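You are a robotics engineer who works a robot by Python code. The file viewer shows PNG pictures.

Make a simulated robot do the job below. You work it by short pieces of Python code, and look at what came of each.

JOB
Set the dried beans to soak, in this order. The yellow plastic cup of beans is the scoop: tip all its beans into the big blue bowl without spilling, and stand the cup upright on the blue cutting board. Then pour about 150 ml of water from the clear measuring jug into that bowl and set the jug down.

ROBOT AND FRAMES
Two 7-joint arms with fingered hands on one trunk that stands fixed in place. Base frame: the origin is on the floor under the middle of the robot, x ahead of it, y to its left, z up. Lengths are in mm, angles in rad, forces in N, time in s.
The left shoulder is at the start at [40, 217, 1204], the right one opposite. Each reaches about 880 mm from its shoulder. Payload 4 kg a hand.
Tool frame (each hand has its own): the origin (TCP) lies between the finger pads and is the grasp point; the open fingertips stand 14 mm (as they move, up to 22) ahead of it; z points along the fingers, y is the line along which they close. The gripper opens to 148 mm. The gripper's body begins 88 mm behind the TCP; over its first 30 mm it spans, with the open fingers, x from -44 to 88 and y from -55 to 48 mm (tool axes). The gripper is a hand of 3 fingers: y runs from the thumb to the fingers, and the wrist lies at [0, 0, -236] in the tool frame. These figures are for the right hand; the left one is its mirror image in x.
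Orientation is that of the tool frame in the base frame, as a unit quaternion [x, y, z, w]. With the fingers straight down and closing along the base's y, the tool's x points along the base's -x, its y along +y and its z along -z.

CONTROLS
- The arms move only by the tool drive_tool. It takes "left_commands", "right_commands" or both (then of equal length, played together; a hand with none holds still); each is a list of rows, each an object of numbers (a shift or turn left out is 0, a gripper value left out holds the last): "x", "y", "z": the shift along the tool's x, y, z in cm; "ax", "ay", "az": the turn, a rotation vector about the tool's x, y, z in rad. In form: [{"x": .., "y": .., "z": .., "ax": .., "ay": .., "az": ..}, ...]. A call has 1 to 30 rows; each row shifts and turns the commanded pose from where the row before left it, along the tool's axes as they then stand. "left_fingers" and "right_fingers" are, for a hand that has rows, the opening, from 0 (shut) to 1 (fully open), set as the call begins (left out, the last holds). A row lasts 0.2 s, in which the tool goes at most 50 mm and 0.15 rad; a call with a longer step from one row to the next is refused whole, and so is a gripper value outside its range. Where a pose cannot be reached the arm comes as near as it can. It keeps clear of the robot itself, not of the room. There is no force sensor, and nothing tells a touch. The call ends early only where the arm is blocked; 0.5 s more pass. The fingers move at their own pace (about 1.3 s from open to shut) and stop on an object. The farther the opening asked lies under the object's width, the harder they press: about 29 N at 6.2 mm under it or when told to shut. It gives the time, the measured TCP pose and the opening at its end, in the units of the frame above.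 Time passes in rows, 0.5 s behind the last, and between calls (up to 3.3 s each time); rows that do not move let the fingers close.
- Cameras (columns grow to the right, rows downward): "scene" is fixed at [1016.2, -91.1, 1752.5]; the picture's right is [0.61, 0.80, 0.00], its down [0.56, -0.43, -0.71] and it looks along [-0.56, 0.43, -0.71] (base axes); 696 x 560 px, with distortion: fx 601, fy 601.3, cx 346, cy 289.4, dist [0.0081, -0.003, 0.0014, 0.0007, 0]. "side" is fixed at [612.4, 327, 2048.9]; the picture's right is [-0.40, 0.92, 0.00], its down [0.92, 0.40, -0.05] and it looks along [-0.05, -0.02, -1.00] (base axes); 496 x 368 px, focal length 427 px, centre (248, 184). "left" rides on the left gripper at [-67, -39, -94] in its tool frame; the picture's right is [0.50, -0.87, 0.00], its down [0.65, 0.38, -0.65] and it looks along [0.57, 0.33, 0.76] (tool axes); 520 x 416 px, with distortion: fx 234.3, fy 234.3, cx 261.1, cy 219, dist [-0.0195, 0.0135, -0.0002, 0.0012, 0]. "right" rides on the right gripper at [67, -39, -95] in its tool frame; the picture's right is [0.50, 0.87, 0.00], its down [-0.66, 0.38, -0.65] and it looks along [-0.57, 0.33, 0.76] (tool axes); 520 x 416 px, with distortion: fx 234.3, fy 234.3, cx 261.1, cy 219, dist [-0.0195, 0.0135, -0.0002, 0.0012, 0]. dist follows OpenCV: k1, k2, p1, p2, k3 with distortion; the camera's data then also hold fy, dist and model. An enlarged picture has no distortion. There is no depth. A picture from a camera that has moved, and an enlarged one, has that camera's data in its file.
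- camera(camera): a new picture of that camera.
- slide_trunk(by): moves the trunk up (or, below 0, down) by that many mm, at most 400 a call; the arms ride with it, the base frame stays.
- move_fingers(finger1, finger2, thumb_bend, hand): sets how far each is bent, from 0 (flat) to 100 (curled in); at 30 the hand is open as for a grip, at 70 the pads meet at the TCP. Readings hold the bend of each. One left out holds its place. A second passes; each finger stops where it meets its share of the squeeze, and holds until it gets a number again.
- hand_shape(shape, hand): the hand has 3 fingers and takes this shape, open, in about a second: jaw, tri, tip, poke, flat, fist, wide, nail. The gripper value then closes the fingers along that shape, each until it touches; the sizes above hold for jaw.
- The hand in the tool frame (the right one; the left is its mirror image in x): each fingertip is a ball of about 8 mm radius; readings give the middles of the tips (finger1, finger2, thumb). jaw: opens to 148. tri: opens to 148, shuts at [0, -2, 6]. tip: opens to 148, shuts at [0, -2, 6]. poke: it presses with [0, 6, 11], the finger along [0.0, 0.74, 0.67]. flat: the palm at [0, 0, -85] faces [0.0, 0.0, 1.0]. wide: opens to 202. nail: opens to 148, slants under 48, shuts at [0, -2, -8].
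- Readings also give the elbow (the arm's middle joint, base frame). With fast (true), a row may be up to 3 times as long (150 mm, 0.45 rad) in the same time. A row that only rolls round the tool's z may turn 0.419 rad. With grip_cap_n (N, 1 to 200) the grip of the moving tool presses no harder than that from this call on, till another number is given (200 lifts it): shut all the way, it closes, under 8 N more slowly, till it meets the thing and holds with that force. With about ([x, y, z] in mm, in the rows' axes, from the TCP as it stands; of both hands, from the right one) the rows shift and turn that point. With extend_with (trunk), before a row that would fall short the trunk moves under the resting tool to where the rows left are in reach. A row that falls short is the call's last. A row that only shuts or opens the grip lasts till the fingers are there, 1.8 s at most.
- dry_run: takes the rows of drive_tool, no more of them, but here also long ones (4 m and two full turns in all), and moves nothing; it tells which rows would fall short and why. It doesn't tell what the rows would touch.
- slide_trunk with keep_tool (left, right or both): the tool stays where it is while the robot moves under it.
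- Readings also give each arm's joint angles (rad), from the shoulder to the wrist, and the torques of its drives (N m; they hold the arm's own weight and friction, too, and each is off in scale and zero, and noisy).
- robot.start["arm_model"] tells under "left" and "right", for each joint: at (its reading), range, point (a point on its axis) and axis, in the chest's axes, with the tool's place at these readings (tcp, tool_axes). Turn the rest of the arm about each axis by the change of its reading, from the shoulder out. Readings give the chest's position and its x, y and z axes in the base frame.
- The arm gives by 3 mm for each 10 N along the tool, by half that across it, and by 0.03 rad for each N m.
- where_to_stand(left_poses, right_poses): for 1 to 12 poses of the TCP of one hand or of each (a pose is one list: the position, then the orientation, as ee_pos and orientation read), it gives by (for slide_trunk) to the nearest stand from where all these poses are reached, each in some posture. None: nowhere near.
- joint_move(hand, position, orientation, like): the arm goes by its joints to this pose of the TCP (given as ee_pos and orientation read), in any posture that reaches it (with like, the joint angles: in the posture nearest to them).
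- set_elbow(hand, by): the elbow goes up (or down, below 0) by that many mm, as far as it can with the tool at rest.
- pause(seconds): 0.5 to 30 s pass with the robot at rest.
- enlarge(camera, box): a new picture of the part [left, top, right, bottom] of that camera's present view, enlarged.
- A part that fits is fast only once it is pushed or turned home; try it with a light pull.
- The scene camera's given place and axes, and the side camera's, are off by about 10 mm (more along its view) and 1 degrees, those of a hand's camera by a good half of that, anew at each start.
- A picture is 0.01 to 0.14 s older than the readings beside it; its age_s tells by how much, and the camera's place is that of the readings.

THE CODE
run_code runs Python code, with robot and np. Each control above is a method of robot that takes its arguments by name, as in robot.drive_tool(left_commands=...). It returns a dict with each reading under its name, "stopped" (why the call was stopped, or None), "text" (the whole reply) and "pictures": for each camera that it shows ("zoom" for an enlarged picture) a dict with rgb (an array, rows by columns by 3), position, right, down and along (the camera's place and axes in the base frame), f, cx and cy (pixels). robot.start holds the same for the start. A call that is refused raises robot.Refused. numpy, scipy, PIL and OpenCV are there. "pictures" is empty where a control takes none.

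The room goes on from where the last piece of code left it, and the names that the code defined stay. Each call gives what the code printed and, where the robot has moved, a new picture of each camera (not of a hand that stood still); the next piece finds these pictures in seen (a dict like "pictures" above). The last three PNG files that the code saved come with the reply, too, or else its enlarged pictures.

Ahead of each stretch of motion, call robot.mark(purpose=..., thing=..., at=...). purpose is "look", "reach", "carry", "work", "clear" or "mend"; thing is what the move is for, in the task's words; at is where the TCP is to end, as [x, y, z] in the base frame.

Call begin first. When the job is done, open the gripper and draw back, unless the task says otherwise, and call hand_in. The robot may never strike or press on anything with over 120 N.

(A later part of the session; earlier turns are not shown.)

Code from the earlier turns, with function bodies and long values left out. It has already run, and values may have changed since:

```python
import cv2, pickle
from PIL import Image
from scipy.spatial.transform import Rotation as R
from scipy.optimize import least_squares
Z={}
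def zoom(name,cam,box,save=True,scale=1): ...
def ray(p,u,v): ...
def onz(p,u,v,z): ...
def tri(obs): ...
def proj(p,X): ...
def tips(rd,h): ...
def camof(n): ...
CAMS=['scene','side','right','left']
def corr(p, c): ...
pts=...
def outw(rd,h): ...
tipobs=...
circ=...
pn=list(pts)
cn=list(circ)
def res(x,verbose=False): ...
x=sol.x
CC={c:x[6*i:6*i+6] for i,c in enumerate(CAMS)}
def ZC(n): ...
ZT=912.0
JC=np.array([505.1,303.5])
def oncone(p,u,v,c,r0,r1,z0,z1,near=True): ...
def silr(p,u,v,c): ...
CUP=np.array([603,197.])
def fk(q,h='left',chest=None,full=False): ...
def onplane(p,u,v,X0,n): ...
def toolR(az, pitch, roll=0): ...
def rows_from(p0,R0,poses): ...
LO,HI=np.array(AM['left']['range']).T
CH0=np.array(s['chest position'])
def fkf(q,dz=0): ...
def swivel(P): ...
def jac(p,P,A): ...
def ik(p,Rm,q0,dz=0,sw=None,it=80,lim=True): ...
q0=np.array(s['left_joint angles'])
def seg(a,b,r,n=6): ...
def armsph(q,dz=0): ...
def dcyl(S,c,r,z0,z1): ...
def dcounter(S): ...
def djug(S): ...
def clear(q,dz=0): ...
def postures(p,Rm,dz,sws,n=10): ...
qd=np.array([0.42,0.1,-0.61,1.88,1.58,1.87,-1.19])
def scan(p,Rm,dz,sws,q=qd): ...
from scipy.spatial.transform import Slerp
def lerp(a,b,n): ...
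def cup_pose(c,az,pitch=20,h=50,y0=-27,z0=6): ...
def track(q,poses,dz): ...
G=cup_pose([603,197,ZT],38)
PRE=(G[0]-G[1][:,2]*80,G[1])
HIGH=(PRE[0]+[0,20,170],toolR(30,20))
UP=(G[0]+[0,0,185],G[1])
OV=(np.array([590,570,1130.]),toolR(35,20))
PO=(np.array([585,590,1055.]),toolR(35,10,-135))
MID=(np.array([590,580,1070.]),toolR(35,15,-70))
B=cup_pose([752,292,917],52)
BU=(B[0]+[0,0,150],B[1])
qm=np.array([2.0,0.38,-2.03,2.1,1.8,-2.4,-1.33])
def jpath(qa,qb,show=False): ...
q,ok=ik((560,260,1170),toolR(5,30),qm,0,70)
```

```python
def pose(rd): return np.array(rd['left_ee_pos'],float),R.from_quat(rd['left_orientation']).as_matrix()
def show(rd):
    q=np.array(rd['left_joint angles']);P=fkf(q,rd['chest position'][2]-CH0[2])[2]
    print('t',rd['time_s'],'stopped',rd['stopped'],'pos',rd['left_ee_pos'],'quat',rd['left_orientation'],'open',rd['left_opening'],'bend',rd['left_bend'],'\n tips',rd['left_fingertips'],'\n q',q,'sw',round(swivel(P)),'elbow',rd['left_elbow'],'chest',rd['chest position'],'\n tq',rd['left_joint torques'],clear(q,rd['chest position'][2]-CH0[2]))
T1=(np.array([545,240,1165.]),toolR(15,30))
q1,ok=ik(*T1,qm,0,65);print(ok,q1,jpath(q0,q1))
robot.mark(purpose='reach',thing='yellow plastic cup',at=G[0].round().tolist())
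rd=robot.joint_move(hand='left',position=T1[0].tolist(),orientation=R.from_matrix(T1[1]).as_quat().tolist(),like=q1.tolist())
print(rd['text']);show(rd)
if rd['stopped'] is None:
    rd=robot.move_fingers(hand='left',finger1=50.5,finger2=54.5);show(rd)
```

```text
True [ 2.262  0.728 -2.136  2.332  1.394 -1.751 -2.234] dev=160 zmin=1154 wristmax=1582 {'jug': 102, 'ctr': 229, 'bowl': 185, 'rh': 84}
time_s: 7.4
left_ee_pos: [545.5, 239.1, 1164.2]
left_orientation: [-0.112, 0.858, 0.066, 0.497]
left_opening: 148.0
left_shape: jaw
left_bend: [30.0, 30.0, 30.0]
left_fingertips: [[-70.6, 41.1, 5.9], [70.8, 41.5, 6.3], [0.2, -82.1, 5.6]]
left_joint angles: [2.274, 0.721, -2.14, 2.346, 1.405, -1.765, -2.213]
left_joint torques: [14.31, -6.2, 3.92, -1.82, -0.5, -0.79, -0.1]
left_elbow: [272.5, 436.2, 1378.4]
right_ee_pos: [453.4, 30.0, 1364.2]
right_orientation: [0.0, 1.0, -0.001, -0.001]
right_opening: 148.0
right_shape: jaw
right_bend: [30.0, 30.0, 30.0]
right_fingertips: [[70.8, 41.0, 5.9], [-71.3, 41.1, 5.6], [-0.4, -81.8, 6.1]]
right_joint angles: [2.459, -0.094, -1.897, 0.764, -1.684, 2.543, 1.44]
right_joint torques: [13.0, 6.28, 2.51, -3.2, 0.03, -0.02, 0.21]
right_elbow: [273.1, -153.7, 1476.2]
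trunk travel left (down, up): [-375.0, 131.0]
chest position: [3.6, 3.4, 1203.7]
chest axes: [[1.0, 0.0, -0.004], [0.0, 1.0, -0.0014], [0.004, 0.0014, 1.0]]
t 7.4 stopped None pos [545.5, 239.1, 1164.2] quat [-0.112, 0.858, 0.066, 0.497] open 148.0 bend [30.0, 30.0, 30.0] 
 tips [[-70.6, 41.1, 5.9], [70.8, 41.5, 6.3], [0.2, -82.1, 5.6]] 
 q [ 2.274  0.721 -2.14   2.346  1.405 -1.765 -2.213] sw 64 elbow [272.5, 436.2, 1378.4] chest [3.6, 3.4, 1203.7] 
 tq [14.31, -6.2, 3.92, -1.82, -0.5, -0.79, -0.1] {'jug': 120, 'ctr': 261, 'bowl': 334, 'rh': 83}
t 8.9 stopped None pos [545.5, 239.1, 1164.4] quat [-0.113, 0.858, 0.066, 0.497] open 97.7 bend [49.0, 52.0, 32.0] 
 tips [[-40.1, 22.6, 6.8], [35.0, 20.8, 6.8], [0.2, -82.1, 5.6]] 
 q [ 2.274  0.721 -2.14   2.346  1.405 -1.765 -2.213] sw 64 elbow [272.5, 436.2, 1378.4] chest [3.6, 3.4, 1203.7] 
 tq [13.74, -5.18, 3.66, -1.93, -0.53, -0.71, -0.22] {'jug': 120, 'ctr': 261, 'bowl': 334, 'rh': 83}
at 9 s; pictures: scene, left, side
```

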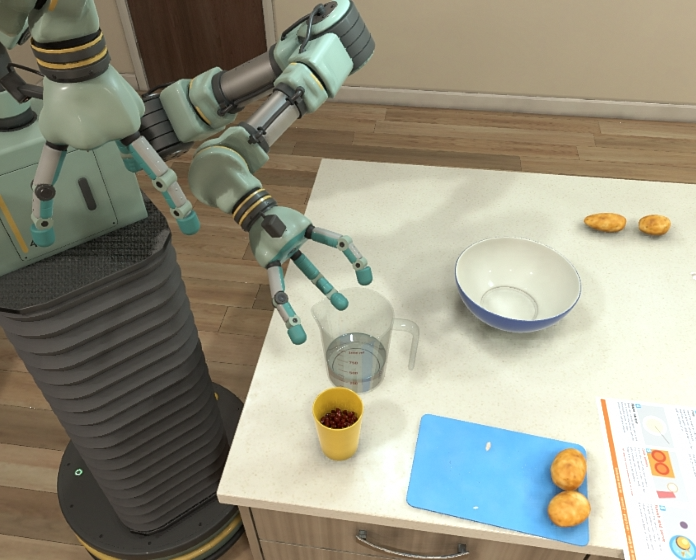

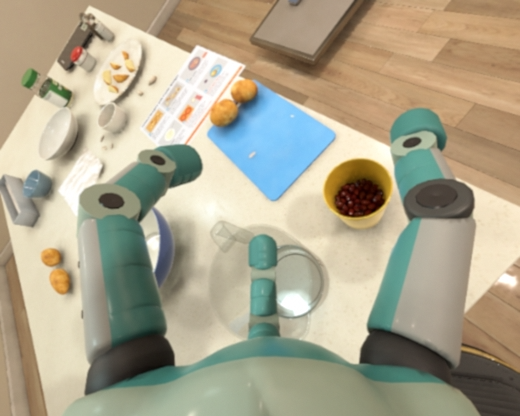

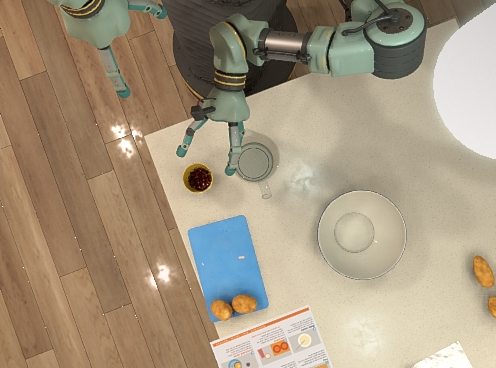

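```python
zoom('sc_h1','scene',[230,185,410,355],scale=1.5)
zoom('sd_h1','side',[160,80,280,200],scale=2)
zoom('l_c1','left',[200,90,410,260],scale=2)
pl,Rl=pose(rd)
def circpts(c,r,z,n=90): a=np.linspace(0,2*np.pi,n);return np.stack([c[0]+r*np.cos(a),c[1]+r*np.sin(a),np.full(n,z)],1)
def overlay(name,curves,scale=2,out=None,cam=None):
    p=cam or ZC(name);im=cv2.resize(Z[name]['rgb'],None,fx=scale,fy=scale,interpolation=cv2.INTER_CUBIC)
    for X in curves:
        for u,v in proj(p,X):
            if abs(u)<5000 and abs(v)<5000: cv2.circle(im,(int(round(u*scale)),int(round(v*scale))),1,(255,0,255),-1)
    Image.fromarray(im).save((out or name)+'.png')
overlay('l_c1',[circpts(CUP,36.7,1011.2),circpts(CUP,29.5,913),np.array([[746.7,377,917.5],[804.4,291,917]]),circpts(JC,60,1057)])
print(proj(ZC('sc_h1'),tips(rd,'left'))*1.5,proj(ZC('sd_h1'),tips(rd,'left'))*2)
```

```text
[[728.616 474.652]
 [618.751 586.479]
 [416.302 759.123]] [[542.577 550.208]
 [562.513 459.697]
 [254.516 448.868]]
at 9 s; pictures: sc_h1.png, sd_h1.png, l_c1.png
```

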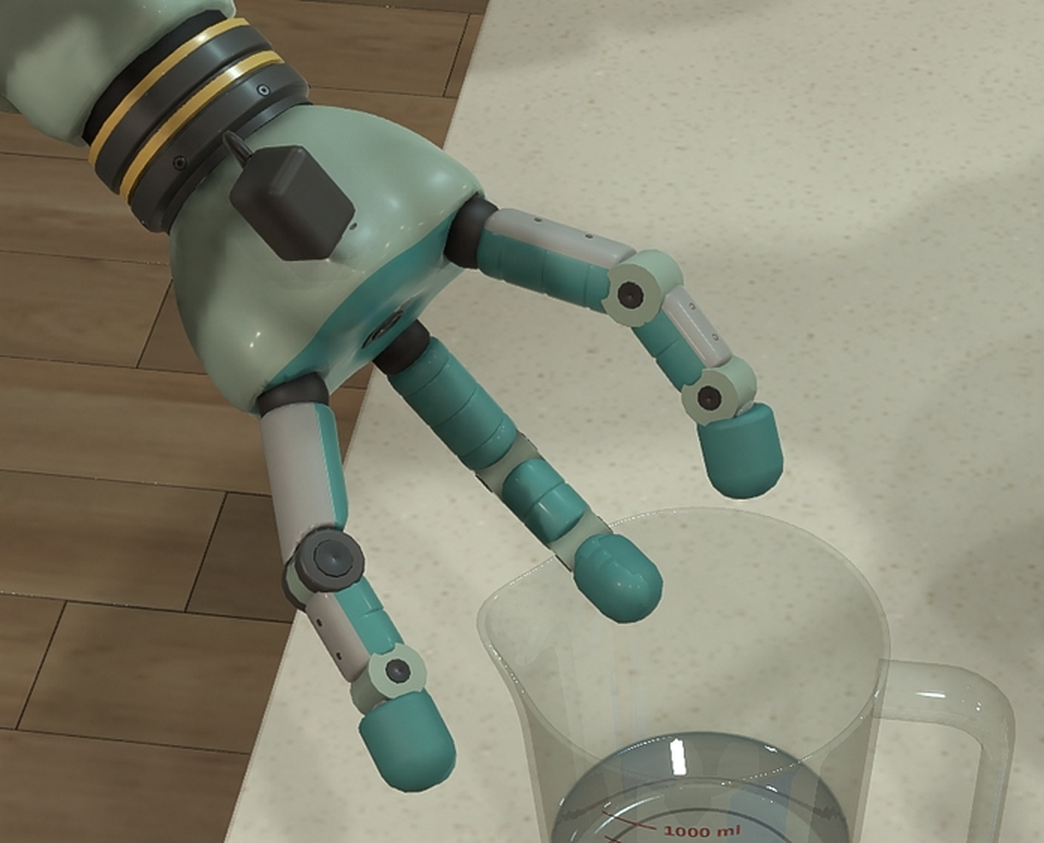

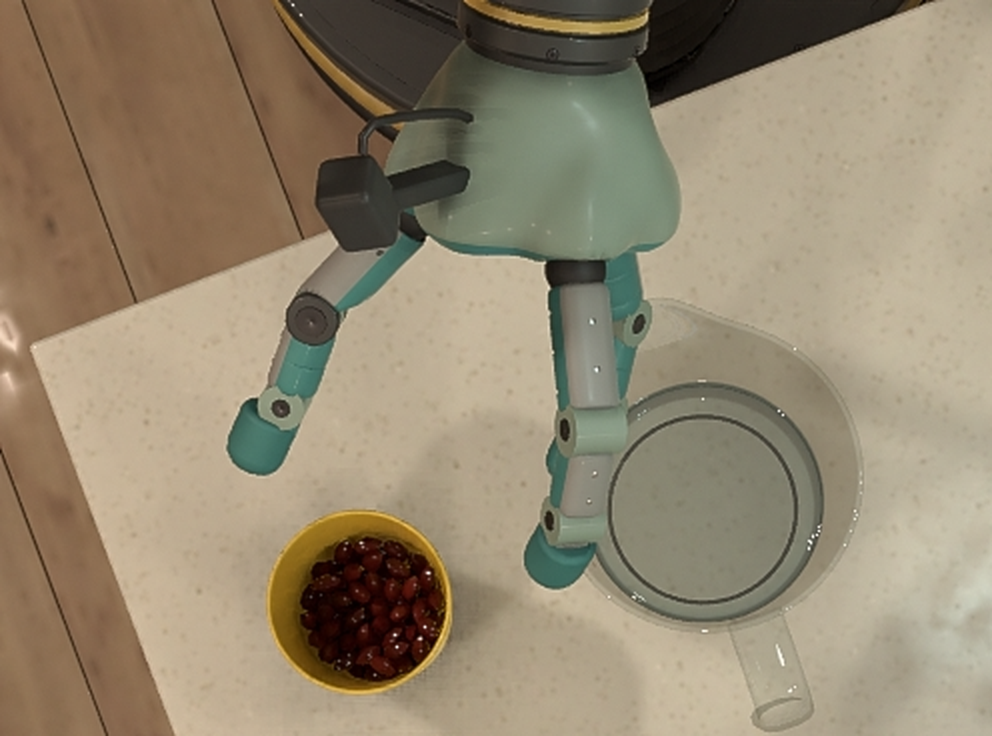

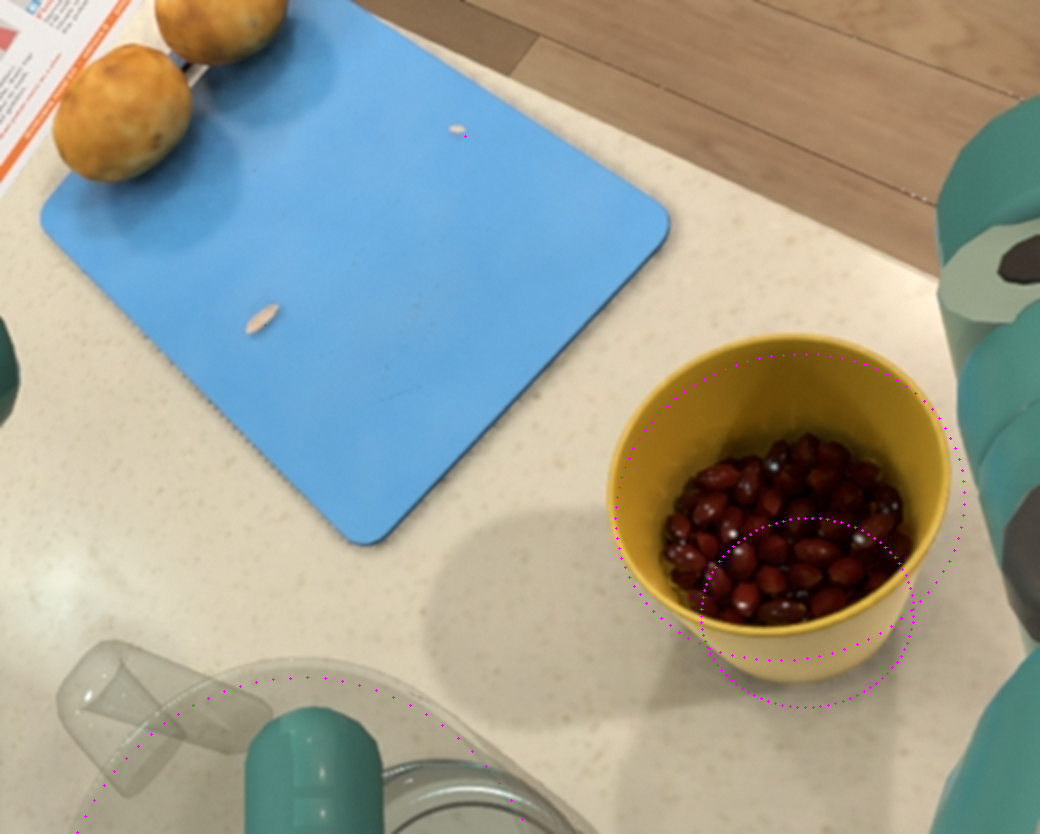

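```python
pts['crumb1'][0].append(('l_c1',262/2,319/2));pts['crumb2'][0].append(('l_c1',457/2,129/2))
circ['cup'][0].append(('l_c1',[(607/2,495/2),(795/2,334/2),(951/2,470/2),(765/2,636/2)]))
circ['jug'][0].append(('l_c1',[(305/2,657/2),(500/2,741/2),(595/2,828/2)]))
T1t=tips(rd,'left');O1=outw(rd,'left')
tipobs+=[('sc_h1',T1t[0],O1[0],743/1.5,468/1.5),('sc_h1',T1t[1],O1[1],628/1.5,589/1.5),('sc_h1',T1t[2],O1[2],417/1.5,757/1.5),('sd_h1',T1t[0],O1[0],554/2,561/2),('sd_h1',T1t[2],O1[2],256/2,448/2)]
def refit():
    global x,CC
    sol=least_squares(res,x,loss='soft_l1',x_scale='jac');x=sol.x;res(x,True)
    CC={c:x[6*i:6*i+6] for i,c in enumerate(CAMS)};print(CC,x[24:26])
    for i,k in enumerate(pn):print(k,x[26+3*i:29+3*i])
    b=26+3*len(pn)
    for i,k in enumerate(cn):print(k,x[b+4*i:b+4*i+4])
    cov=np.linalg.inv(sol.jac.T@sol.jac);print('sd zt',np.sqrt(cov[24,24]),'cup',np.sqrt(np.diag(cov)[b:b+4]))
refit()
```

```text
corner sc_corner 0.2
corner sd_corner 0.3
corner r_corner 0.0
speck sc_corner 0.2
speck sd_corner 0.2
speck r_corner 0.2
crumb1 sc_board 0.2
crumb1 sd_board 0.1
crumb1 r_board 0.2
crumb1 l_c1 0.1
crumb2 sc_board 0.1
crumb2 sd_board 0.1
crumb2 r_board 0.1
crumb2 l_c1 0.0
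paper sc_board 0.1
paper sd_board 0.1
paper r_board 0.1
far P0_scene 2.8
far P0_left 2.1
potato sc_far 0.4
potato sd_far 1.5
potato l_bowl 2.0
tip sc_lh 0.7
tip sc_lh 1.2
tip sc_lh 0.9
tip sc_rh 1.4
tip sc_rh 1.0
tip sc_rh 1.2
tip sd_lh 0.4
tip sd_lh 1.9
tip sd_rh 0.7
tip sd_rh 0.6
tip sc_h1 1.7
tip sc_h1 1.8
tip sc_h1 1.7
tip sd_h1 2.7
tip sd_h1 1.3
cup sc_cj [-0.  -0.3 -0.3 -0.4]
cup sd_cj [ 0.4  0.  -0.3  0.1]
cup r_cj [ 0.  -0.3  0.1  0.2]
cup l_c1 [ 1.   0.3 -0.4  0.1]
bowl sc_bowl [-0.1  0.4 -0.1 -0.3 -0.9 -0.5]
bowl sd_bowl [-0.2  0.1 -0.5  0.3]
bowl l_bowl [0.8 0.1 0.1 0.7]
bowlfoot sc_bowl [-0.2  0.  -0. ]
bowlfoot sd_bowl [-0.1  0.  -0.2  0. ]
bowlfoot l_bowl [0.2 0.1 0.3]
jug sc_cj [ 0.3  0.6 -0.4 -0.6]
jug sd_cj [ 0.1  0.1 -0.9 -0. ]
jug r_cj [ 0.2 -0.1 -0.4]
jug l_c1 [-0.2  0.3  8. ]
water sc_cj [0.2 0.5 0.4 0.3]
water sd_cj [-0.5  0.  -0.1 -0.3]
water r_cj [ 0.4 -0.1 -0.3 -0.5]
{'scene': array([ 3.312,  2.476,  9.291,  0.007, -0.016,  0.001]), 'side': array([ 4.36 , -1.556, -2.587, -0.008,  0.   , -0.012]), 'right': array([-1.6  ,  4.299, -8.997,  0.   , -0.008, -0.001]), 'left': array([ -5.247,   4.073, -14.006,  -0.009,   0.009,   0.013])} [914.456   1.997]
corner [559.385   4.039 913.489]
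speck [569.495  64.427 914.304]
crumb1 [746.352 374.382 919.675]
crumb2 [803.911 288.673 919.394]
paper [786.78  585.939 914.514]
far [-80.738 637.683 913.515]
potato [521.116 963.084 931.585]
cup [ 603.224  195.343 1013.057   36.724]
bowl [ 565.295  617.211 1004.351  109.602]
bowlfoot [565.01  618.18  925.234  52.418]
jug [ 505.443  300.409 1058.84    60.038]
water [505.56  301.83  956.762  50.648]
sd zt 2.398224379355876 cup [1.272 1.087 1.987 0.259]
at 9 s; pictures: none, as the robot has not moved
```

```python
zoom('l_th','left',[360,100,500,230],scale=1.5)
zoom('l_f1','left',[70,120,220,240],scale=1.5)
```

```text
at 9 s; pictures: l_th.png, l_f1.png
```

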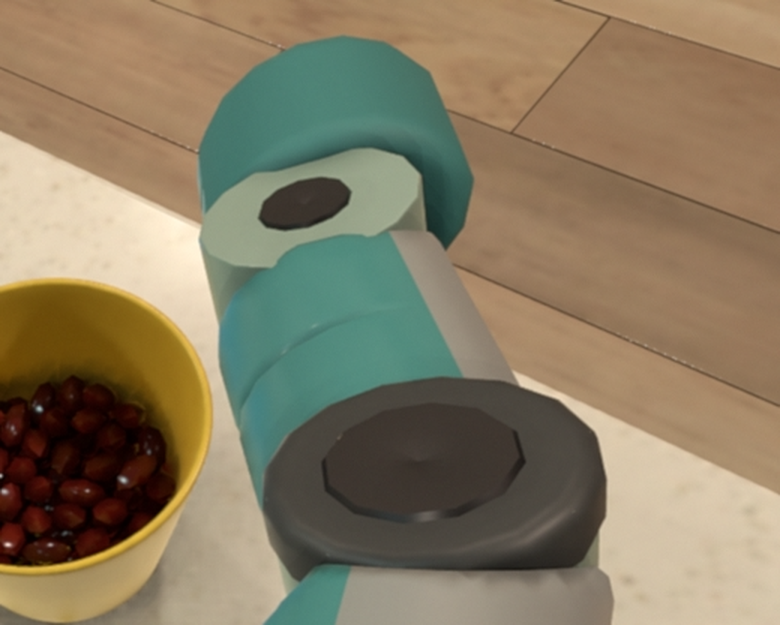

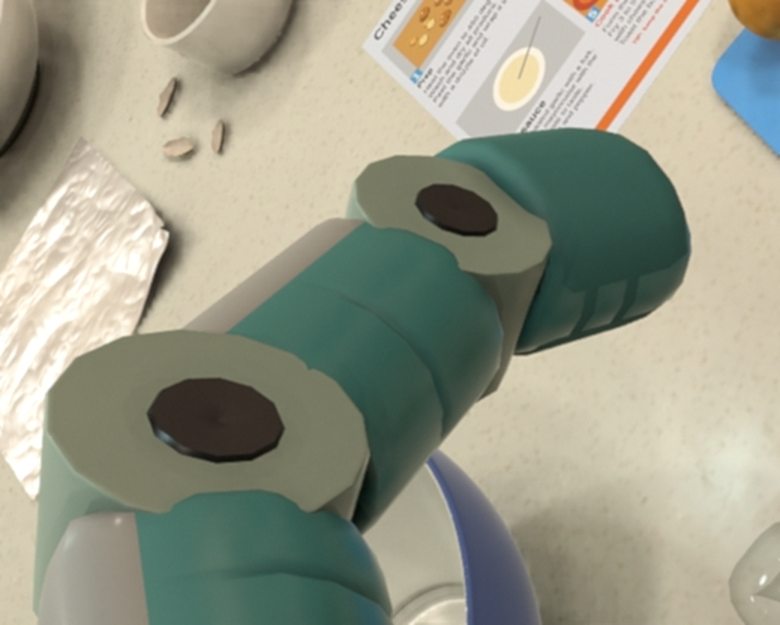

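```python
circ['jug'][0][-1]=('l_c1',[(305/2,657/2),(500/2,741/2)])
new={'thk':[('sc_h1',333/1.5,559/1.5),('sd_h1',312/2,319/2),('l_th',421/1.5,457/1.5)],
'thd':[('sc_h1',398/1.5,671/1.5),('sd_h1',281/2,408/2),('l_th',304/1.5,201/1.5)],
'f1k':[('sc_h1',630/1.5,296/1.5),('sd_h1',564/2,429/2),('l_f1',217/1.5,417/1.5)],
'f1d':[('sc_h1',709/1.5,398/1.5),('sd_h1',549/2,521/2),('l_f1',457/1.5,208/1.5)]}
b=26+3*len(pn);add=[]
for k,o in new.items(): pts[k]=(o,None);add+=list(tri([(ZC(n),u,v) for n,u,v in o])[0])
x=np.r_[x[:b],add,x[b:]];pn=list(pts)
import io,contextlib
refit()
for k in new:
    i=pn.index(k);T=Rl.T@(x[26+3*i:29+3*i]-pl);print(k,T,'r',T[:2]@([0,-1] if k[0]=='t' else [-.866,.5]),'lat',T[:2]@([-1,0] if k[0]=='t' else [-.5,-.866]))
```

```text
corner sc_corner 0.2
corner sd_corner 0.3
corner r_corner 0.1
speck sc_corner 0.1
speck sd_corner 0.2
speck r_corner 0.2
crumb1 sc_board 0.2
crumb1 sd_board 0.1
crumb1 r_board 0.2
crumb1 l_c1 0.2
crumb2 sc_board 0.1
crumb2 sd_board 0.2
crumb2 r_board 0.1
crumb2 l_c1 0.2
paper sc_board 0.1
paper sd_board 0.2
paper r_board 0.1
far P0_scene 3.0
far P0_left 2.0
potato sc_far 0.5
potato sd_far 1.7
potato l_bowl 1.8
thk sc_h1 0.2
thk sd_h1 0.6
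thk l_th 0.4
thd sc_h1 0.1
thd sd_h1 0.2
thd l_th 0.2
f1k sc_h1 0.2
f1k sd_h1 0.2
f1k l_f1 0.2
f1d sc_h1 0.1
f1d sd_h1 0.3
f1d l_f1 0.2
tip sc_lh 0.8
tip sc_lh 1.1
tip sc_lh 0.8
tip sc_rh 1.6
tip sc_rh 1.5
tip sc_rh 1.6
tip sd_lh 0.8
tip sd_lh 1.4
tip sd_rh 1.1
tip sd_rh 0.5
tip sc_h1 1.4
tip sc_h1 1.6
tip sc_h1 1.7
tip sd_h1 2.8
tip sd_h1 1.2
cup sc_cj [-0.1 -0.2 -0.1 -0.5]
cup sd_cj [ 0.1 -0.1  0.1  0.4]
cup r_cj [ 0.  -0.1  0.2  0.2]
cup l_c1 [-0.1  0.1  0.2 -0.1]
bowl sc_bowl [-0.   0.4 -0.1 -0.3 -0.9 -0.5]
bowl sd_bowl [-0.4  0.1 -0.6  0.3]
bowl l_bowl [1.9 0.1 0.3 0.6]
bowlfoot sc_bowl [-0.3  0.   0. ]
bowlfoot sd_bowl [-0.3  0.  -0.2 -0.1]
bowlfoot l_bowl [ 0.3 -0.   0.6]
jug sc_cj [ 0.4  0.3 -0.3 -0.8]
jug sd_cj [ 0.1  0.1 -0.6  0.1]
jug r_cj [ 0.1 -0.1 -0.3]
jug l_c1 [-0.1  2.6]
water sc_cj [0.2 0.5 0.3 0.3]
water sd_cj [-0.5 -0.1 -0.1 -0.2]
water r_cj [ 0.5 -0.1 -0.3 -0.5]
{'scene': array([ 2.574,  2.206,  8.975,  0.006, -0.015,  0.001]), 'side': array([ 6.312, -0.866, -2.14 , -0.008, -0.002, -0.011]), 'right': array([-2.203,  4.787, -9.102,  0.001, -0.009, -0.   ]), 'left': array([ -0.734,   3.762, -13.336,  -0.007,   0.001,   0.012])} [915.252   2.125]
corner [559.522   3.506 914.304]
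speck [569.697  63.849 915.108]
crumb1 [746.766 373.385 920.304]
crumb2 [804.176 287.771 919.919]
paper [787.36  584.622 915.287]
far [-77.672 637.342 914.305]
potato [523.186 960.184 934.112]
thk [ 526.874  165.924 1195.901]
thd [ 556.252  165.474 1178.669]
f1k [ 529.729  260.213 1238.086]
f1d [ 556.389  266.05  1217.8  ]
cup [ 603.524  194.516 1013.766   36.636]
bowl [ 566.198  616.089 1005.105  109.452]
bowlfoot [566.004 616.867 926.201  52.358]
jug [ 506.044  300.311 1059.282   59.839]
water [506.1   301.229 957.44   50.606]
sd zt 2.33835075589662 cup [1.221 0.967 1.881 0.246]
thk [ -8.989 -65.809 -47.774] r 65.80890997748833 lat 8.98927910861293
thd [ -8.103 -73.882 -14.694] r 73.88152600024915 lat 8.102684465933452
f1k [-59.052  24.551 -45.103] r 63.41437073007887 lat 8.264884463164222
f1d [-55.015  23.252 -11.363] r 59.26895619484282 lat 7.371726450917591
at 9 s; pictures: none, as the robot has not moved
```

```python
ZT=915.2;CUP=np.array([603.5,194.6]);JC=np.array([506,300.7]);BOWL=np.array([566,616.4])
def djug(S): return min(dcyl(S,JC,60,ZT,1059.5),dcyl(S,np.array([462,261]),13,1030,1059.5),dcyl(S,np.array([572,362]),16,935,1052))
FD=np.array([[-.866,.5],[.866,.5],[0,-1.]])
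def handsph(ds):
    S=[]
    for e,d in zip(FD,ds):
        ch=np.array([[39,-88,12],[np.interp(d,[8,46,82],[56,63.4,65.8]),-46,12.5],[np.interp(d,[8,46,82],[31,59.3,74]),-12,11.5],[d+1.5,5,10.5]])
        for a,b in zip(ch[:-1],ch[1:]):
            for t in (0,.33,.66,1): c=a+(b-a)*t;S.append([e[0]*c[0],e[1]*c[0],c[1],c[2]])
        S.append([e[0]*32,e[1]*32,-104,21])
    S+=[[0,0,-125,40],[0,0,-160,33],[-70,-41,-102,19],[-50,-29,-108,12]]
    return np.array(S)
def hclear(p,Rm,ds):
    S=handsph(ds);S[:,:3]=p+S[:,:3]@Rm.T
    return dict(hjug=round(djug(S)),hctr=round(dcounter(S)),hcup=round(dcyl(S,CUP,36.6,ZT,1014)))
def bez(Pts,t):
    P=np.array(Pts,float)
    while len(P)>1:P=P[:-1]*(1-t)+P[1:]*t
    return P[0]
def ease(n,a=True,b=True):
    t=np.arange(1,n+1)/n
    if a and b: return t*t*(3-2*t)*.7+.3*t
    if a: return .6*t*t+.4*t
    if b: return 1-(.6*(1-t)**2+.4*(1-t))
    return t
def curve(Pts,Ra,Rb,n,a=True,b=True,rend=1.0):
    sl=Slerp([0,1],R.from_matrix([Ra,Rb]));return [(bez(Pts,t),sl(min(1,t/rend)).as_matrix()) for t in ease(n,a,b)]
def check(start,poses,q,ds=None,every=1,dz=0):
    pp,RR=start
    for i,(p,Rm) in enumerate(poses):
        q,ok=ik(p,Rm,q,dz,it=20);st=np.linalg.norm(p-pp);an=np.linalg.norm(R.from_matrix(RR.T@Rm).as_rotvec());pp,RR=p,Rm
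        if i%every==0 or i==len(poses)-1 or not ok or st>50 or an>.15: print(i,ok,p.round(),f'{st:.0f} {an:.3f}',q.round(2),'sw',round(swivel(fkf(q,dz)[2])),clear(q,dz),hclear(p,Rm,ds) if ds else '')
    return q
G=cup_pose([*CUP,ZT],38,pitch=25,h=54.5,y0=-29,z0=6);PRE=(G[0]-G[1][:,2]*65,G[1]);print(G[0],PRE[0])
cmd=T1
path=curve([cmd[0],[515,170,1140],[495,140,1040],PRE[0]],cmd[1],PRE[1],11,rend=.85)
qq=check(cmd,path+lerp(PRE,G,4),np.array(rd['left_joint angles']),[46,41,82])
print(robot.dry_run(left_commands=rows_from(*cmd,path+lerp(PRE,G,4)))['text'])
```

```text
[581.361 214.104 972.236] [534.939 177.836 999.706]
0 True [ 541.  231. 1161.] 10 0.021 [ 2.26  0.68 -2.15  2.34  1.42 -1.79 -2.15] sw 63 {'jug': 113, 'ctr': 251, 'bowl': 333, 'rh': 77} {'hjug': 55, 'hctr': 199, 'hcup': 118}
1 True [ 535.  217. 1154.] 17 0.035 [ 2.26  0.59 -2.17  2.35  1.47 -1.86 -2.01] sw 59 {'jug': 111, 'ctr': 242, 'bowl': 344, 'rh': 70} {'hjug': 47, 'hctr': 191, 'hcup': 110}
2 True [ 528.  202. 1141.] 22 0.045 [ 2.25  0.49 -2.2   2.36  1.53 -1.92 -1.84] sw 54 {'jug': 108, 'ctr': 228, 'bowl': 355, 'rh': 69} {'hjug': 41, 'hctr': 178, 'hcup': 100}
3 True [ 521.  186. 1122.] 25 0.053 [ 2.23  0.36 -2.24  2.35  1.6  -1.98 -1.66] sw 49 {'jug': 106, 'ctr': 209, 'bowl': 366, 'rh': 70} {'hjug': 39, 'hctr': 159, 'hcup': 89}
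4 True [ 516.  173. 1100.] 26 0.058 [ 2.2   0.24 -2.29  2.33  1.66 -2.02 -1.49] sw 45 {'jug': 103, 'ctr': 186, 'bowl': 373, 'rh': 66} {'hjug': 44, 'hctr': 136, 'hcup': 78}
5 True [ 513.  165. 1076.] 26 0.059 [ 2.16  0.14 -2.33  2.29  1.71 -2.04 -1.36] sw 41 {'jug': 102, 'ctr': 161, 'bowl': 378, 'rh': 58} {'hjug': 54, 'hctr': 112, 'hcup': 71}
6 True [ 513.  161. 1052.] 24 0.058 [ 2.11  0.06 -2.38  2.23  1.74 -2.05 -1.27] sw 38 {'jug': 100, 'ctr': 136, 'bowl': 379, 'rh': 52} {'hjug': 45, 'hctr': 88, 'hcup': 67}
7 True [ 517.  163. 1032.] 21 0.053 [ 2.06  0.02 -2.42  2.17  1.76 -2.05 -1.22] sw 37 {'jug': 97, 'ctr': 114, 'bowl': 376, 'rh': 49} {'hjug': 37, 'hctr': 67, 'hcup': 57}
8 True [ 523.  167. 1016.] 18 0.029 [ 2.02  0.01 -2.44  2.13  1.75 -2.06 -1.2 ] sw 37 {'jug': 93, 'ctr': 97, 'bowl': 369, 'rh': 57} {'hjug': 32, 'hctr': 51, 'hcup': 45}
9 True [ 530.  173. 1005.] 14 0.000 [ 1.99  0.02 -2.46  2.1   1.72 -2.06 -1.21] sw 37 {'jug': 86, 'ctr': 87, 'bowl': 360, 'rh': 67} {'hjug': 27, 'hctr': 40, 'hcup': 33}
10 True [ 535.  178. 1000.] 9 0.000 [ 1.97  0.04 -2.46  2.09  1.69 -2.05 -1.22] sw 38 {'jug': 81, 'ctr': 81, 'bowl': 354, 'rh': 75} {'hjug': 23, 'hctr': 34, 'hcup': 27}
11 True [547. 187. 993.] 16 0.000 [ 1.94  0.07 -2.47  2.06  1.64 -2.05 -1.27] sw 39 {'jug': 69, 'ctr': 74, 'bowl': 342, 'rh': 91} {'hjug': 18, 'hctr': 28, 'hcup': 16}
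12 True [558. 196. 986.] 16 0.000 [ 1.92  0.11 -2.47  2.02  1.59 -2.03 -1.31] sw 40 {'jug': 58, 'ctr': 67, 'bowl': 331, 'rh': 106} {'hjug': 14, 'hctr': 21, 'hcup': 9}
13 True [570. 205. 979.] 16 0.000 [ 1.89  0.14 -2.47  1.99  1.54 -2.01 -1.36] sw 41 {'jug': 48, 'ctr': 60, 'bowl': 319, 'rh': 120} {'hjug': 13, 'hctr': 14, 'hcup': 6}
14 True [581. 214. 972.] 16 0.000 [ 1.87  0.17 -2.47  1.95  1.49 -1.99 -1.41] sw 42 {'jug': 38, 'ctr': 54, 'bowl': 308, 'rh': 134} {'hjug': 11, 'hctr': 7, 'hcup': 0}
every row is in reach
left fingertips at the last pose, as now bent (base frame): [[586.0, 247.0, 1006.0], [562.0, 225.0, 938.0], [636.0, 153.0, 970.0]]
at 9 s; pictures: scene, side
```

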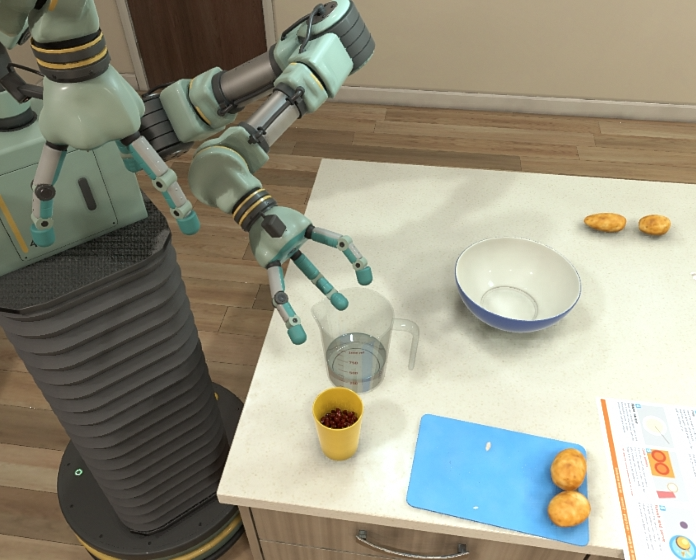

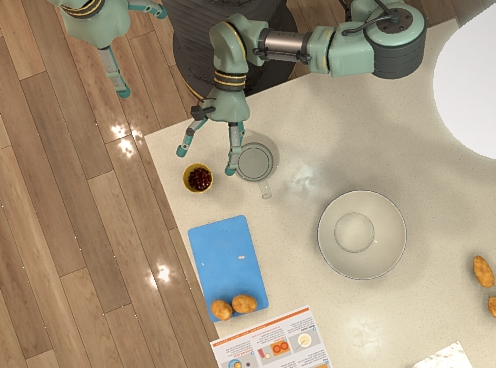

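```python
def go(poses,**kw):
    global cmd,rd
    for i in range(0,len(poses),30):
        part=poses[i:i+30]
        rd=robot.drive_tool(left_commands=rows_from(*cmd,part),**kw);kw={}
        cmd=(np.array(part[-1][0]),part[-1][1]);p,Rm=pose(rd)
        print('err',(p-cmd[0]).round(1),np.degrees(R.from_matrix(Rm@cmd[1].T).as_rotvec()).round(2))
        if rd['stopped']: print(rd['text']);break
    show(rd);return rd
G=cup_pose([*CUP,ZT],40,pitch=25,h=54.5,y0=-29,z0=6);PRE=(G[0]-G[1][:,2]*65,G[1])
path=curve([cmd[0],[515,170,1140],[497,137,1040],PRE[0]],cmd[1],PRE[1],11,rend=.85)
robot.mark(purpose='reach',thing='yellow plastic cup',at=G[0].round().tolist())
go(path,grip_cap_n=16)
zoom('l_c2','left',[130,60,450,316])
overlay('l_c2',[circpts(CUP,36.6,1013.8),circpts(CUP,29.5,917)])
zoom('sd_h2','side',[150,90,280,210],scale=2)
zoom('sc_h2','scene',[210,300,410,480],scale=1.5)
```

```text
err [ 0.9 -1.7 -0.5] [ 0.16  0.18 -0.06]
t 11.8 stopped None pos [536.5, 173.8, 999.2] quat [-0.287, 0.793, 0.185, 0.504] open 96.5 bend [50.0, 54.0, 32.0] 
 tips [[-39.5, 22.6, 6.3], [32.3, 18.5, 5.5], [0.2, -82.1, 5.6]] 
 q [ 1.911  0.079 -2.368  2.068  1.796 -2.225 -1.173] sw 45 elbow [390.6, 227.3, 1307.3] chest [5.4, 0.9, 1203.6] 
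 tq [17.8, 0.21, 3.08, -1.28, -0.18, -0.99, -0.11] {'jug': 88, 'ctr': 84, 'bowl': 362, 'rh': 90}
at 12 s; pictures: scene, left, side, l_c2.png, sd_h2.png, sc_h2.png
```

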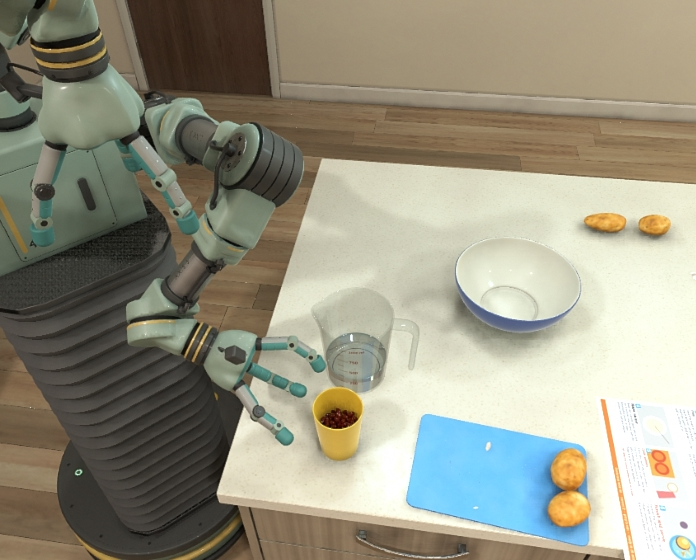

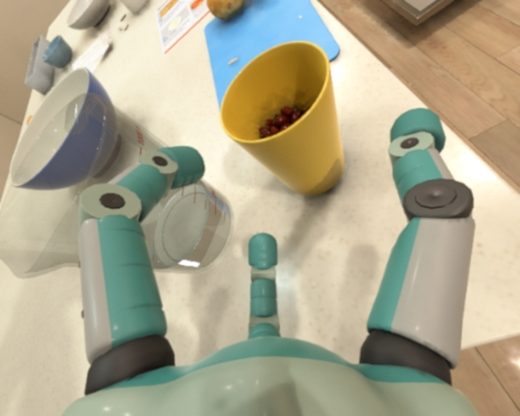

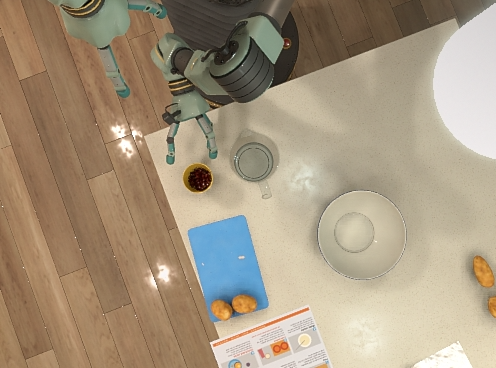

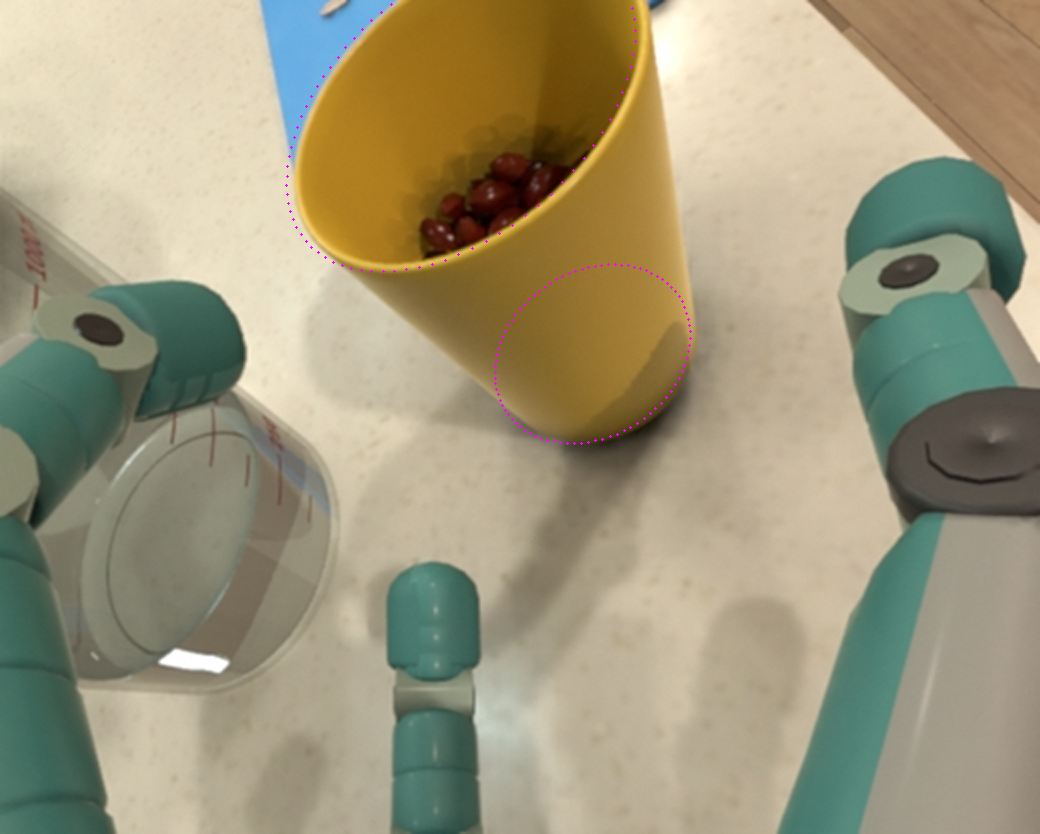

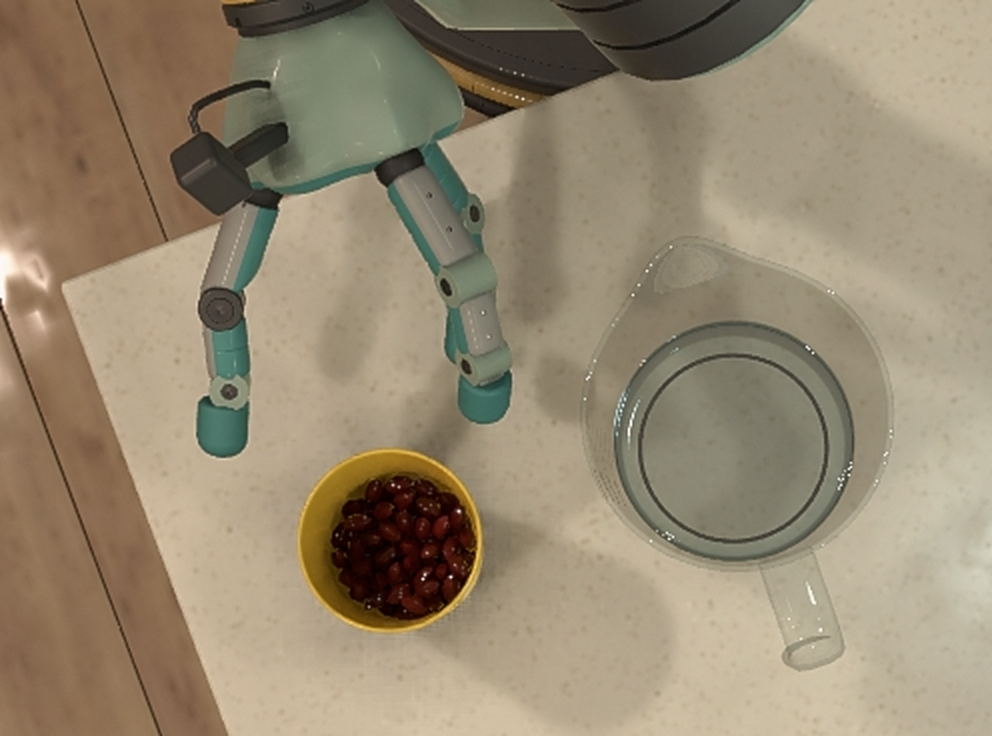

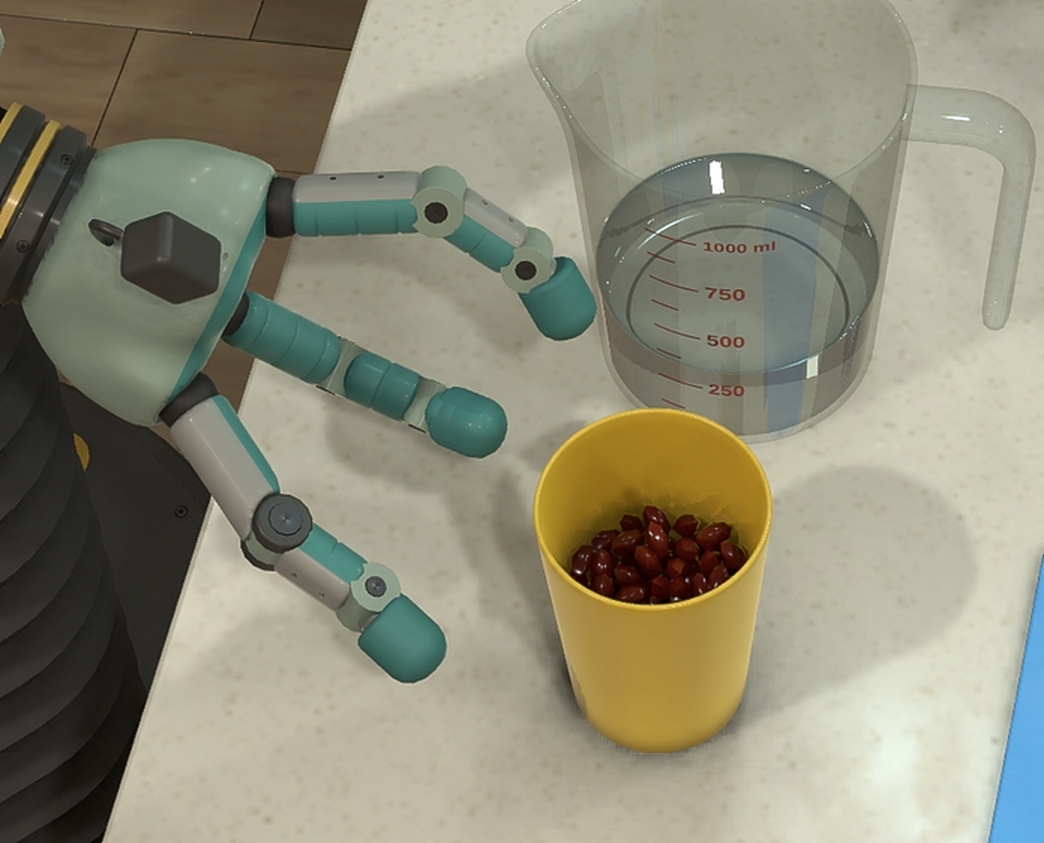

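```python
pl,Rl=pose(rd)
for k,a,b_,ref in [('thk',(284,520),(221,309),[-8.99,-65.8,-47.8]),('thd',(375,587),(229,391),[-8.1,-73.9,-14.7]),('f1k',(436,212),(446,287),[-59,24.6,-45.1]),('f1d',(525,270),(467,366),[-55,23.3,-11.4])]:
    X,e=tri([(ZC('sc_h2'),a[0]/1.5,a[1]/1.5),(ZC('sd_h2'),b_[0]/2,b_[1]/2)]);print(k,X,e,'seen-expected (base)',(X-(pl+Rl@ref)).round(1))
uv=[(296,180),(330,90),(400,0),(650,20),(633,108),(500,246),(380,270)]
XY=np.array([onz(ZC('l_c2'),u/2,v/2,1013.8)[:2] for u,v in uv])
f=least_squares(lambda c:np.linalg.norm(XY-c[:2],axis=1)-c[2],[603,195,36]);print(f.x,f.fun)
```

```text
thk [ 548.    97.6 1027.2] [0.1, 0.1] seen-expected (base) [-0.5 -0.3 -0.1]
thd [ 575.7  110.9 1012.8] [0.1, 0.1] seen-expected (base) [-0.7  0.2  0.3]
f1k [ 508.6  181.8 1072.7] [0.0, 0.0] seen-expected (base) [-0.1 -0.4  0.9]
f1d [ 531.   198.8 1053.7] [0.0, 0.0] seen-expected (base) [-0.6 -1.  -0.3]
[603.633 191.337  36.556] [ 0.454 -1.383  1.151 -0.467 -0.119  0.629 -0.264]
at 12 s; pictures: none, as the robot has not moved
```

```python
Gc=(G[0]+[-0.3,0.9,0.3],G[1])
go(curve([cmd[0],Gc[0]],cmd[1],Gc[1],5))
if rd['stopped'] is None:
    rd=robot.move_fingers(hand='left',finger1=70,finger2=70,thumb_bend=70);show(rd)
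zoom('sd_h3','side',[150,110,280,220],scale=2)
zoom('sc_h3','scene',[250,320,410,480],scale=1.5)
```

```text
err [-1.1 -0.8 -0.2] [ 0.1   0.23 -0.24]
t 13.3 stopped None pos [579.3, 213.4, 972.3] quat [-0.286, 0.794, 0.184, 0.504] open 96.5 bend [50.0, 54.0, 32.0] 
 tips [[-39.5, 22.6, 6.3], [32.3, 18.5, 5.5], [0.2, -82.1, 5.6]] 
 q [ 1.772  0.258 -2.3    1.948  1.576 -2.238 -1.374] sw 53 elbow [394.8, 287.3, 1255.3] chest [5.7, 1.7, 1201.9] 
 tq [19.14, -0.81, 3.8, -0.9, -0.4, -0.82, -0.16] {'jug': 43, 'ctr': 57, 'bowl': 313, 'rh': 161}
t 15.2 stopped None pos [579.3, 212.9, 972.8] quat [-0.288, 0.793, 0.185, 0.504] open 69.5 bend [50.0, 55.0, 55.0] 
 tips [[-34.5, 25.0, 12.4], [25.5, 21.1, 11.7], [0.4, -51.8, 11.2]] 
 q [ 1.773  0.26  -2.299  1.948  1.574 -2.234 -1.377] sw 53 elbow [394.6, 288.9, 1256.4] chest [5.5, 1.3, 1201.9] 
 tq [18.24, -0.27, 2.97, -0.91, -0.16, -0.71, -0.17] {'jug': 43, 'ctr': 58, 'bowl': 313, 'rh': 161}
at 15 s; pictures: scene, left, side, sd_h3.png, sc_h3.png
```

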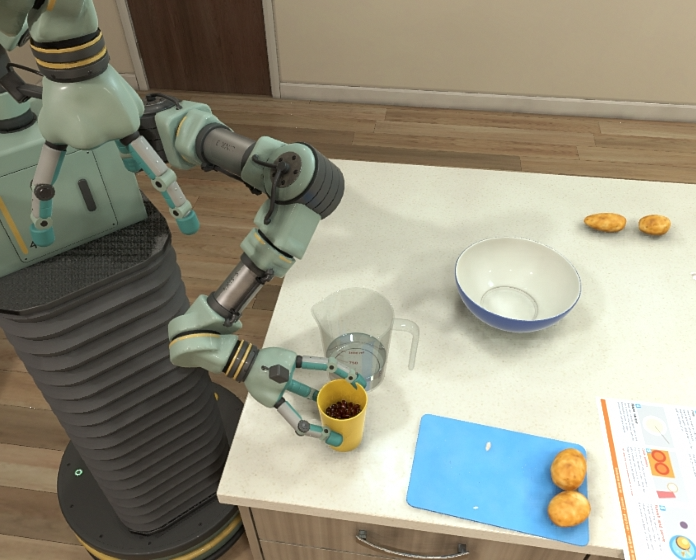

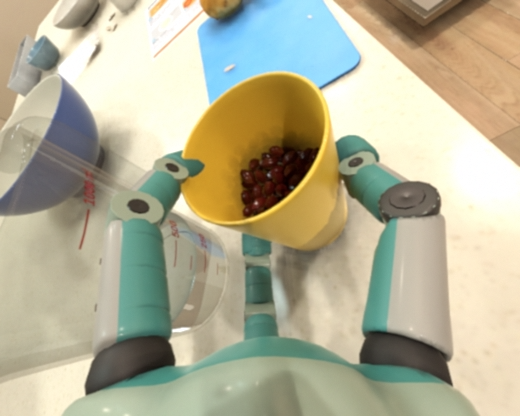

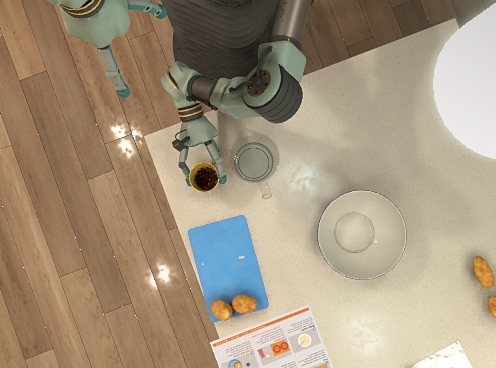

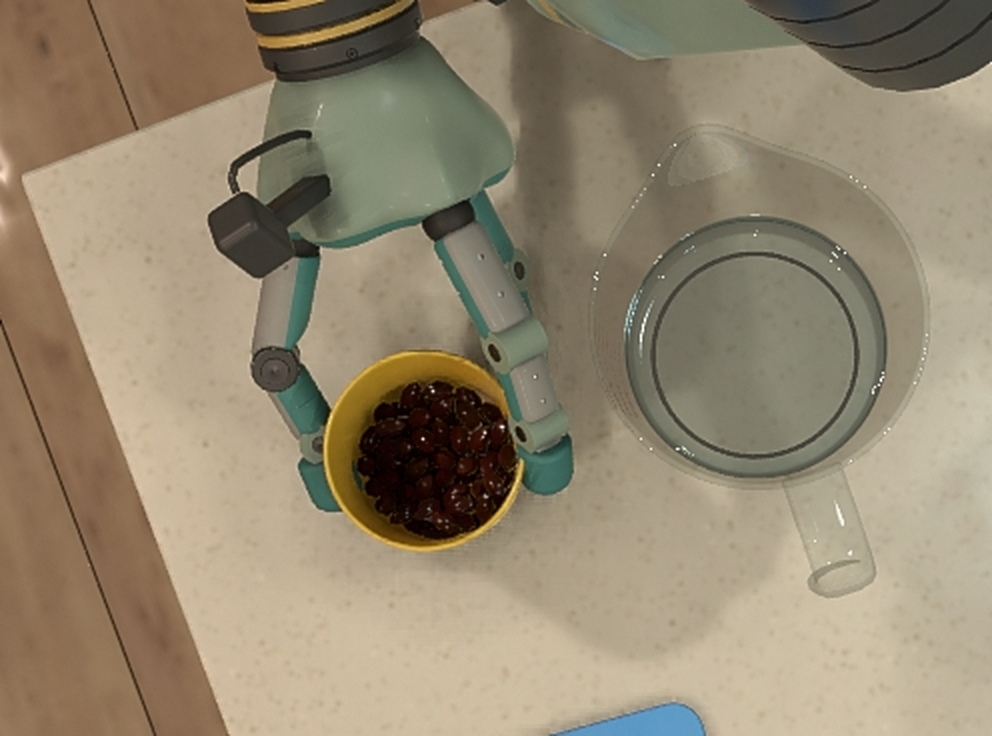

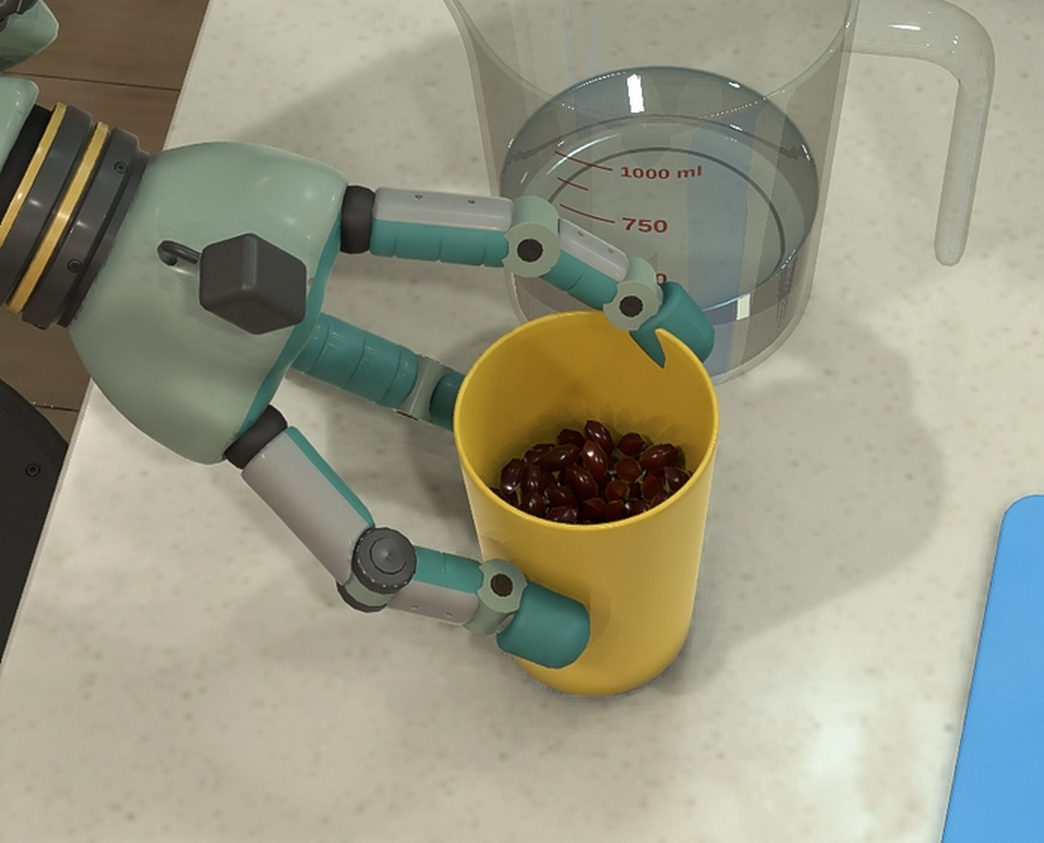

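```python
zoom('l_c3','left',[160,50,420,270],scale=2)
zoom('sc_c3','scene',[300,365,390,460],scale=1.5)
zoom('sd_c3','side',[175,150,235,205],scale=2)
```

```text
at 15 s; pictures: l_c3.png, sc_c3.png, sd_c3.png
```

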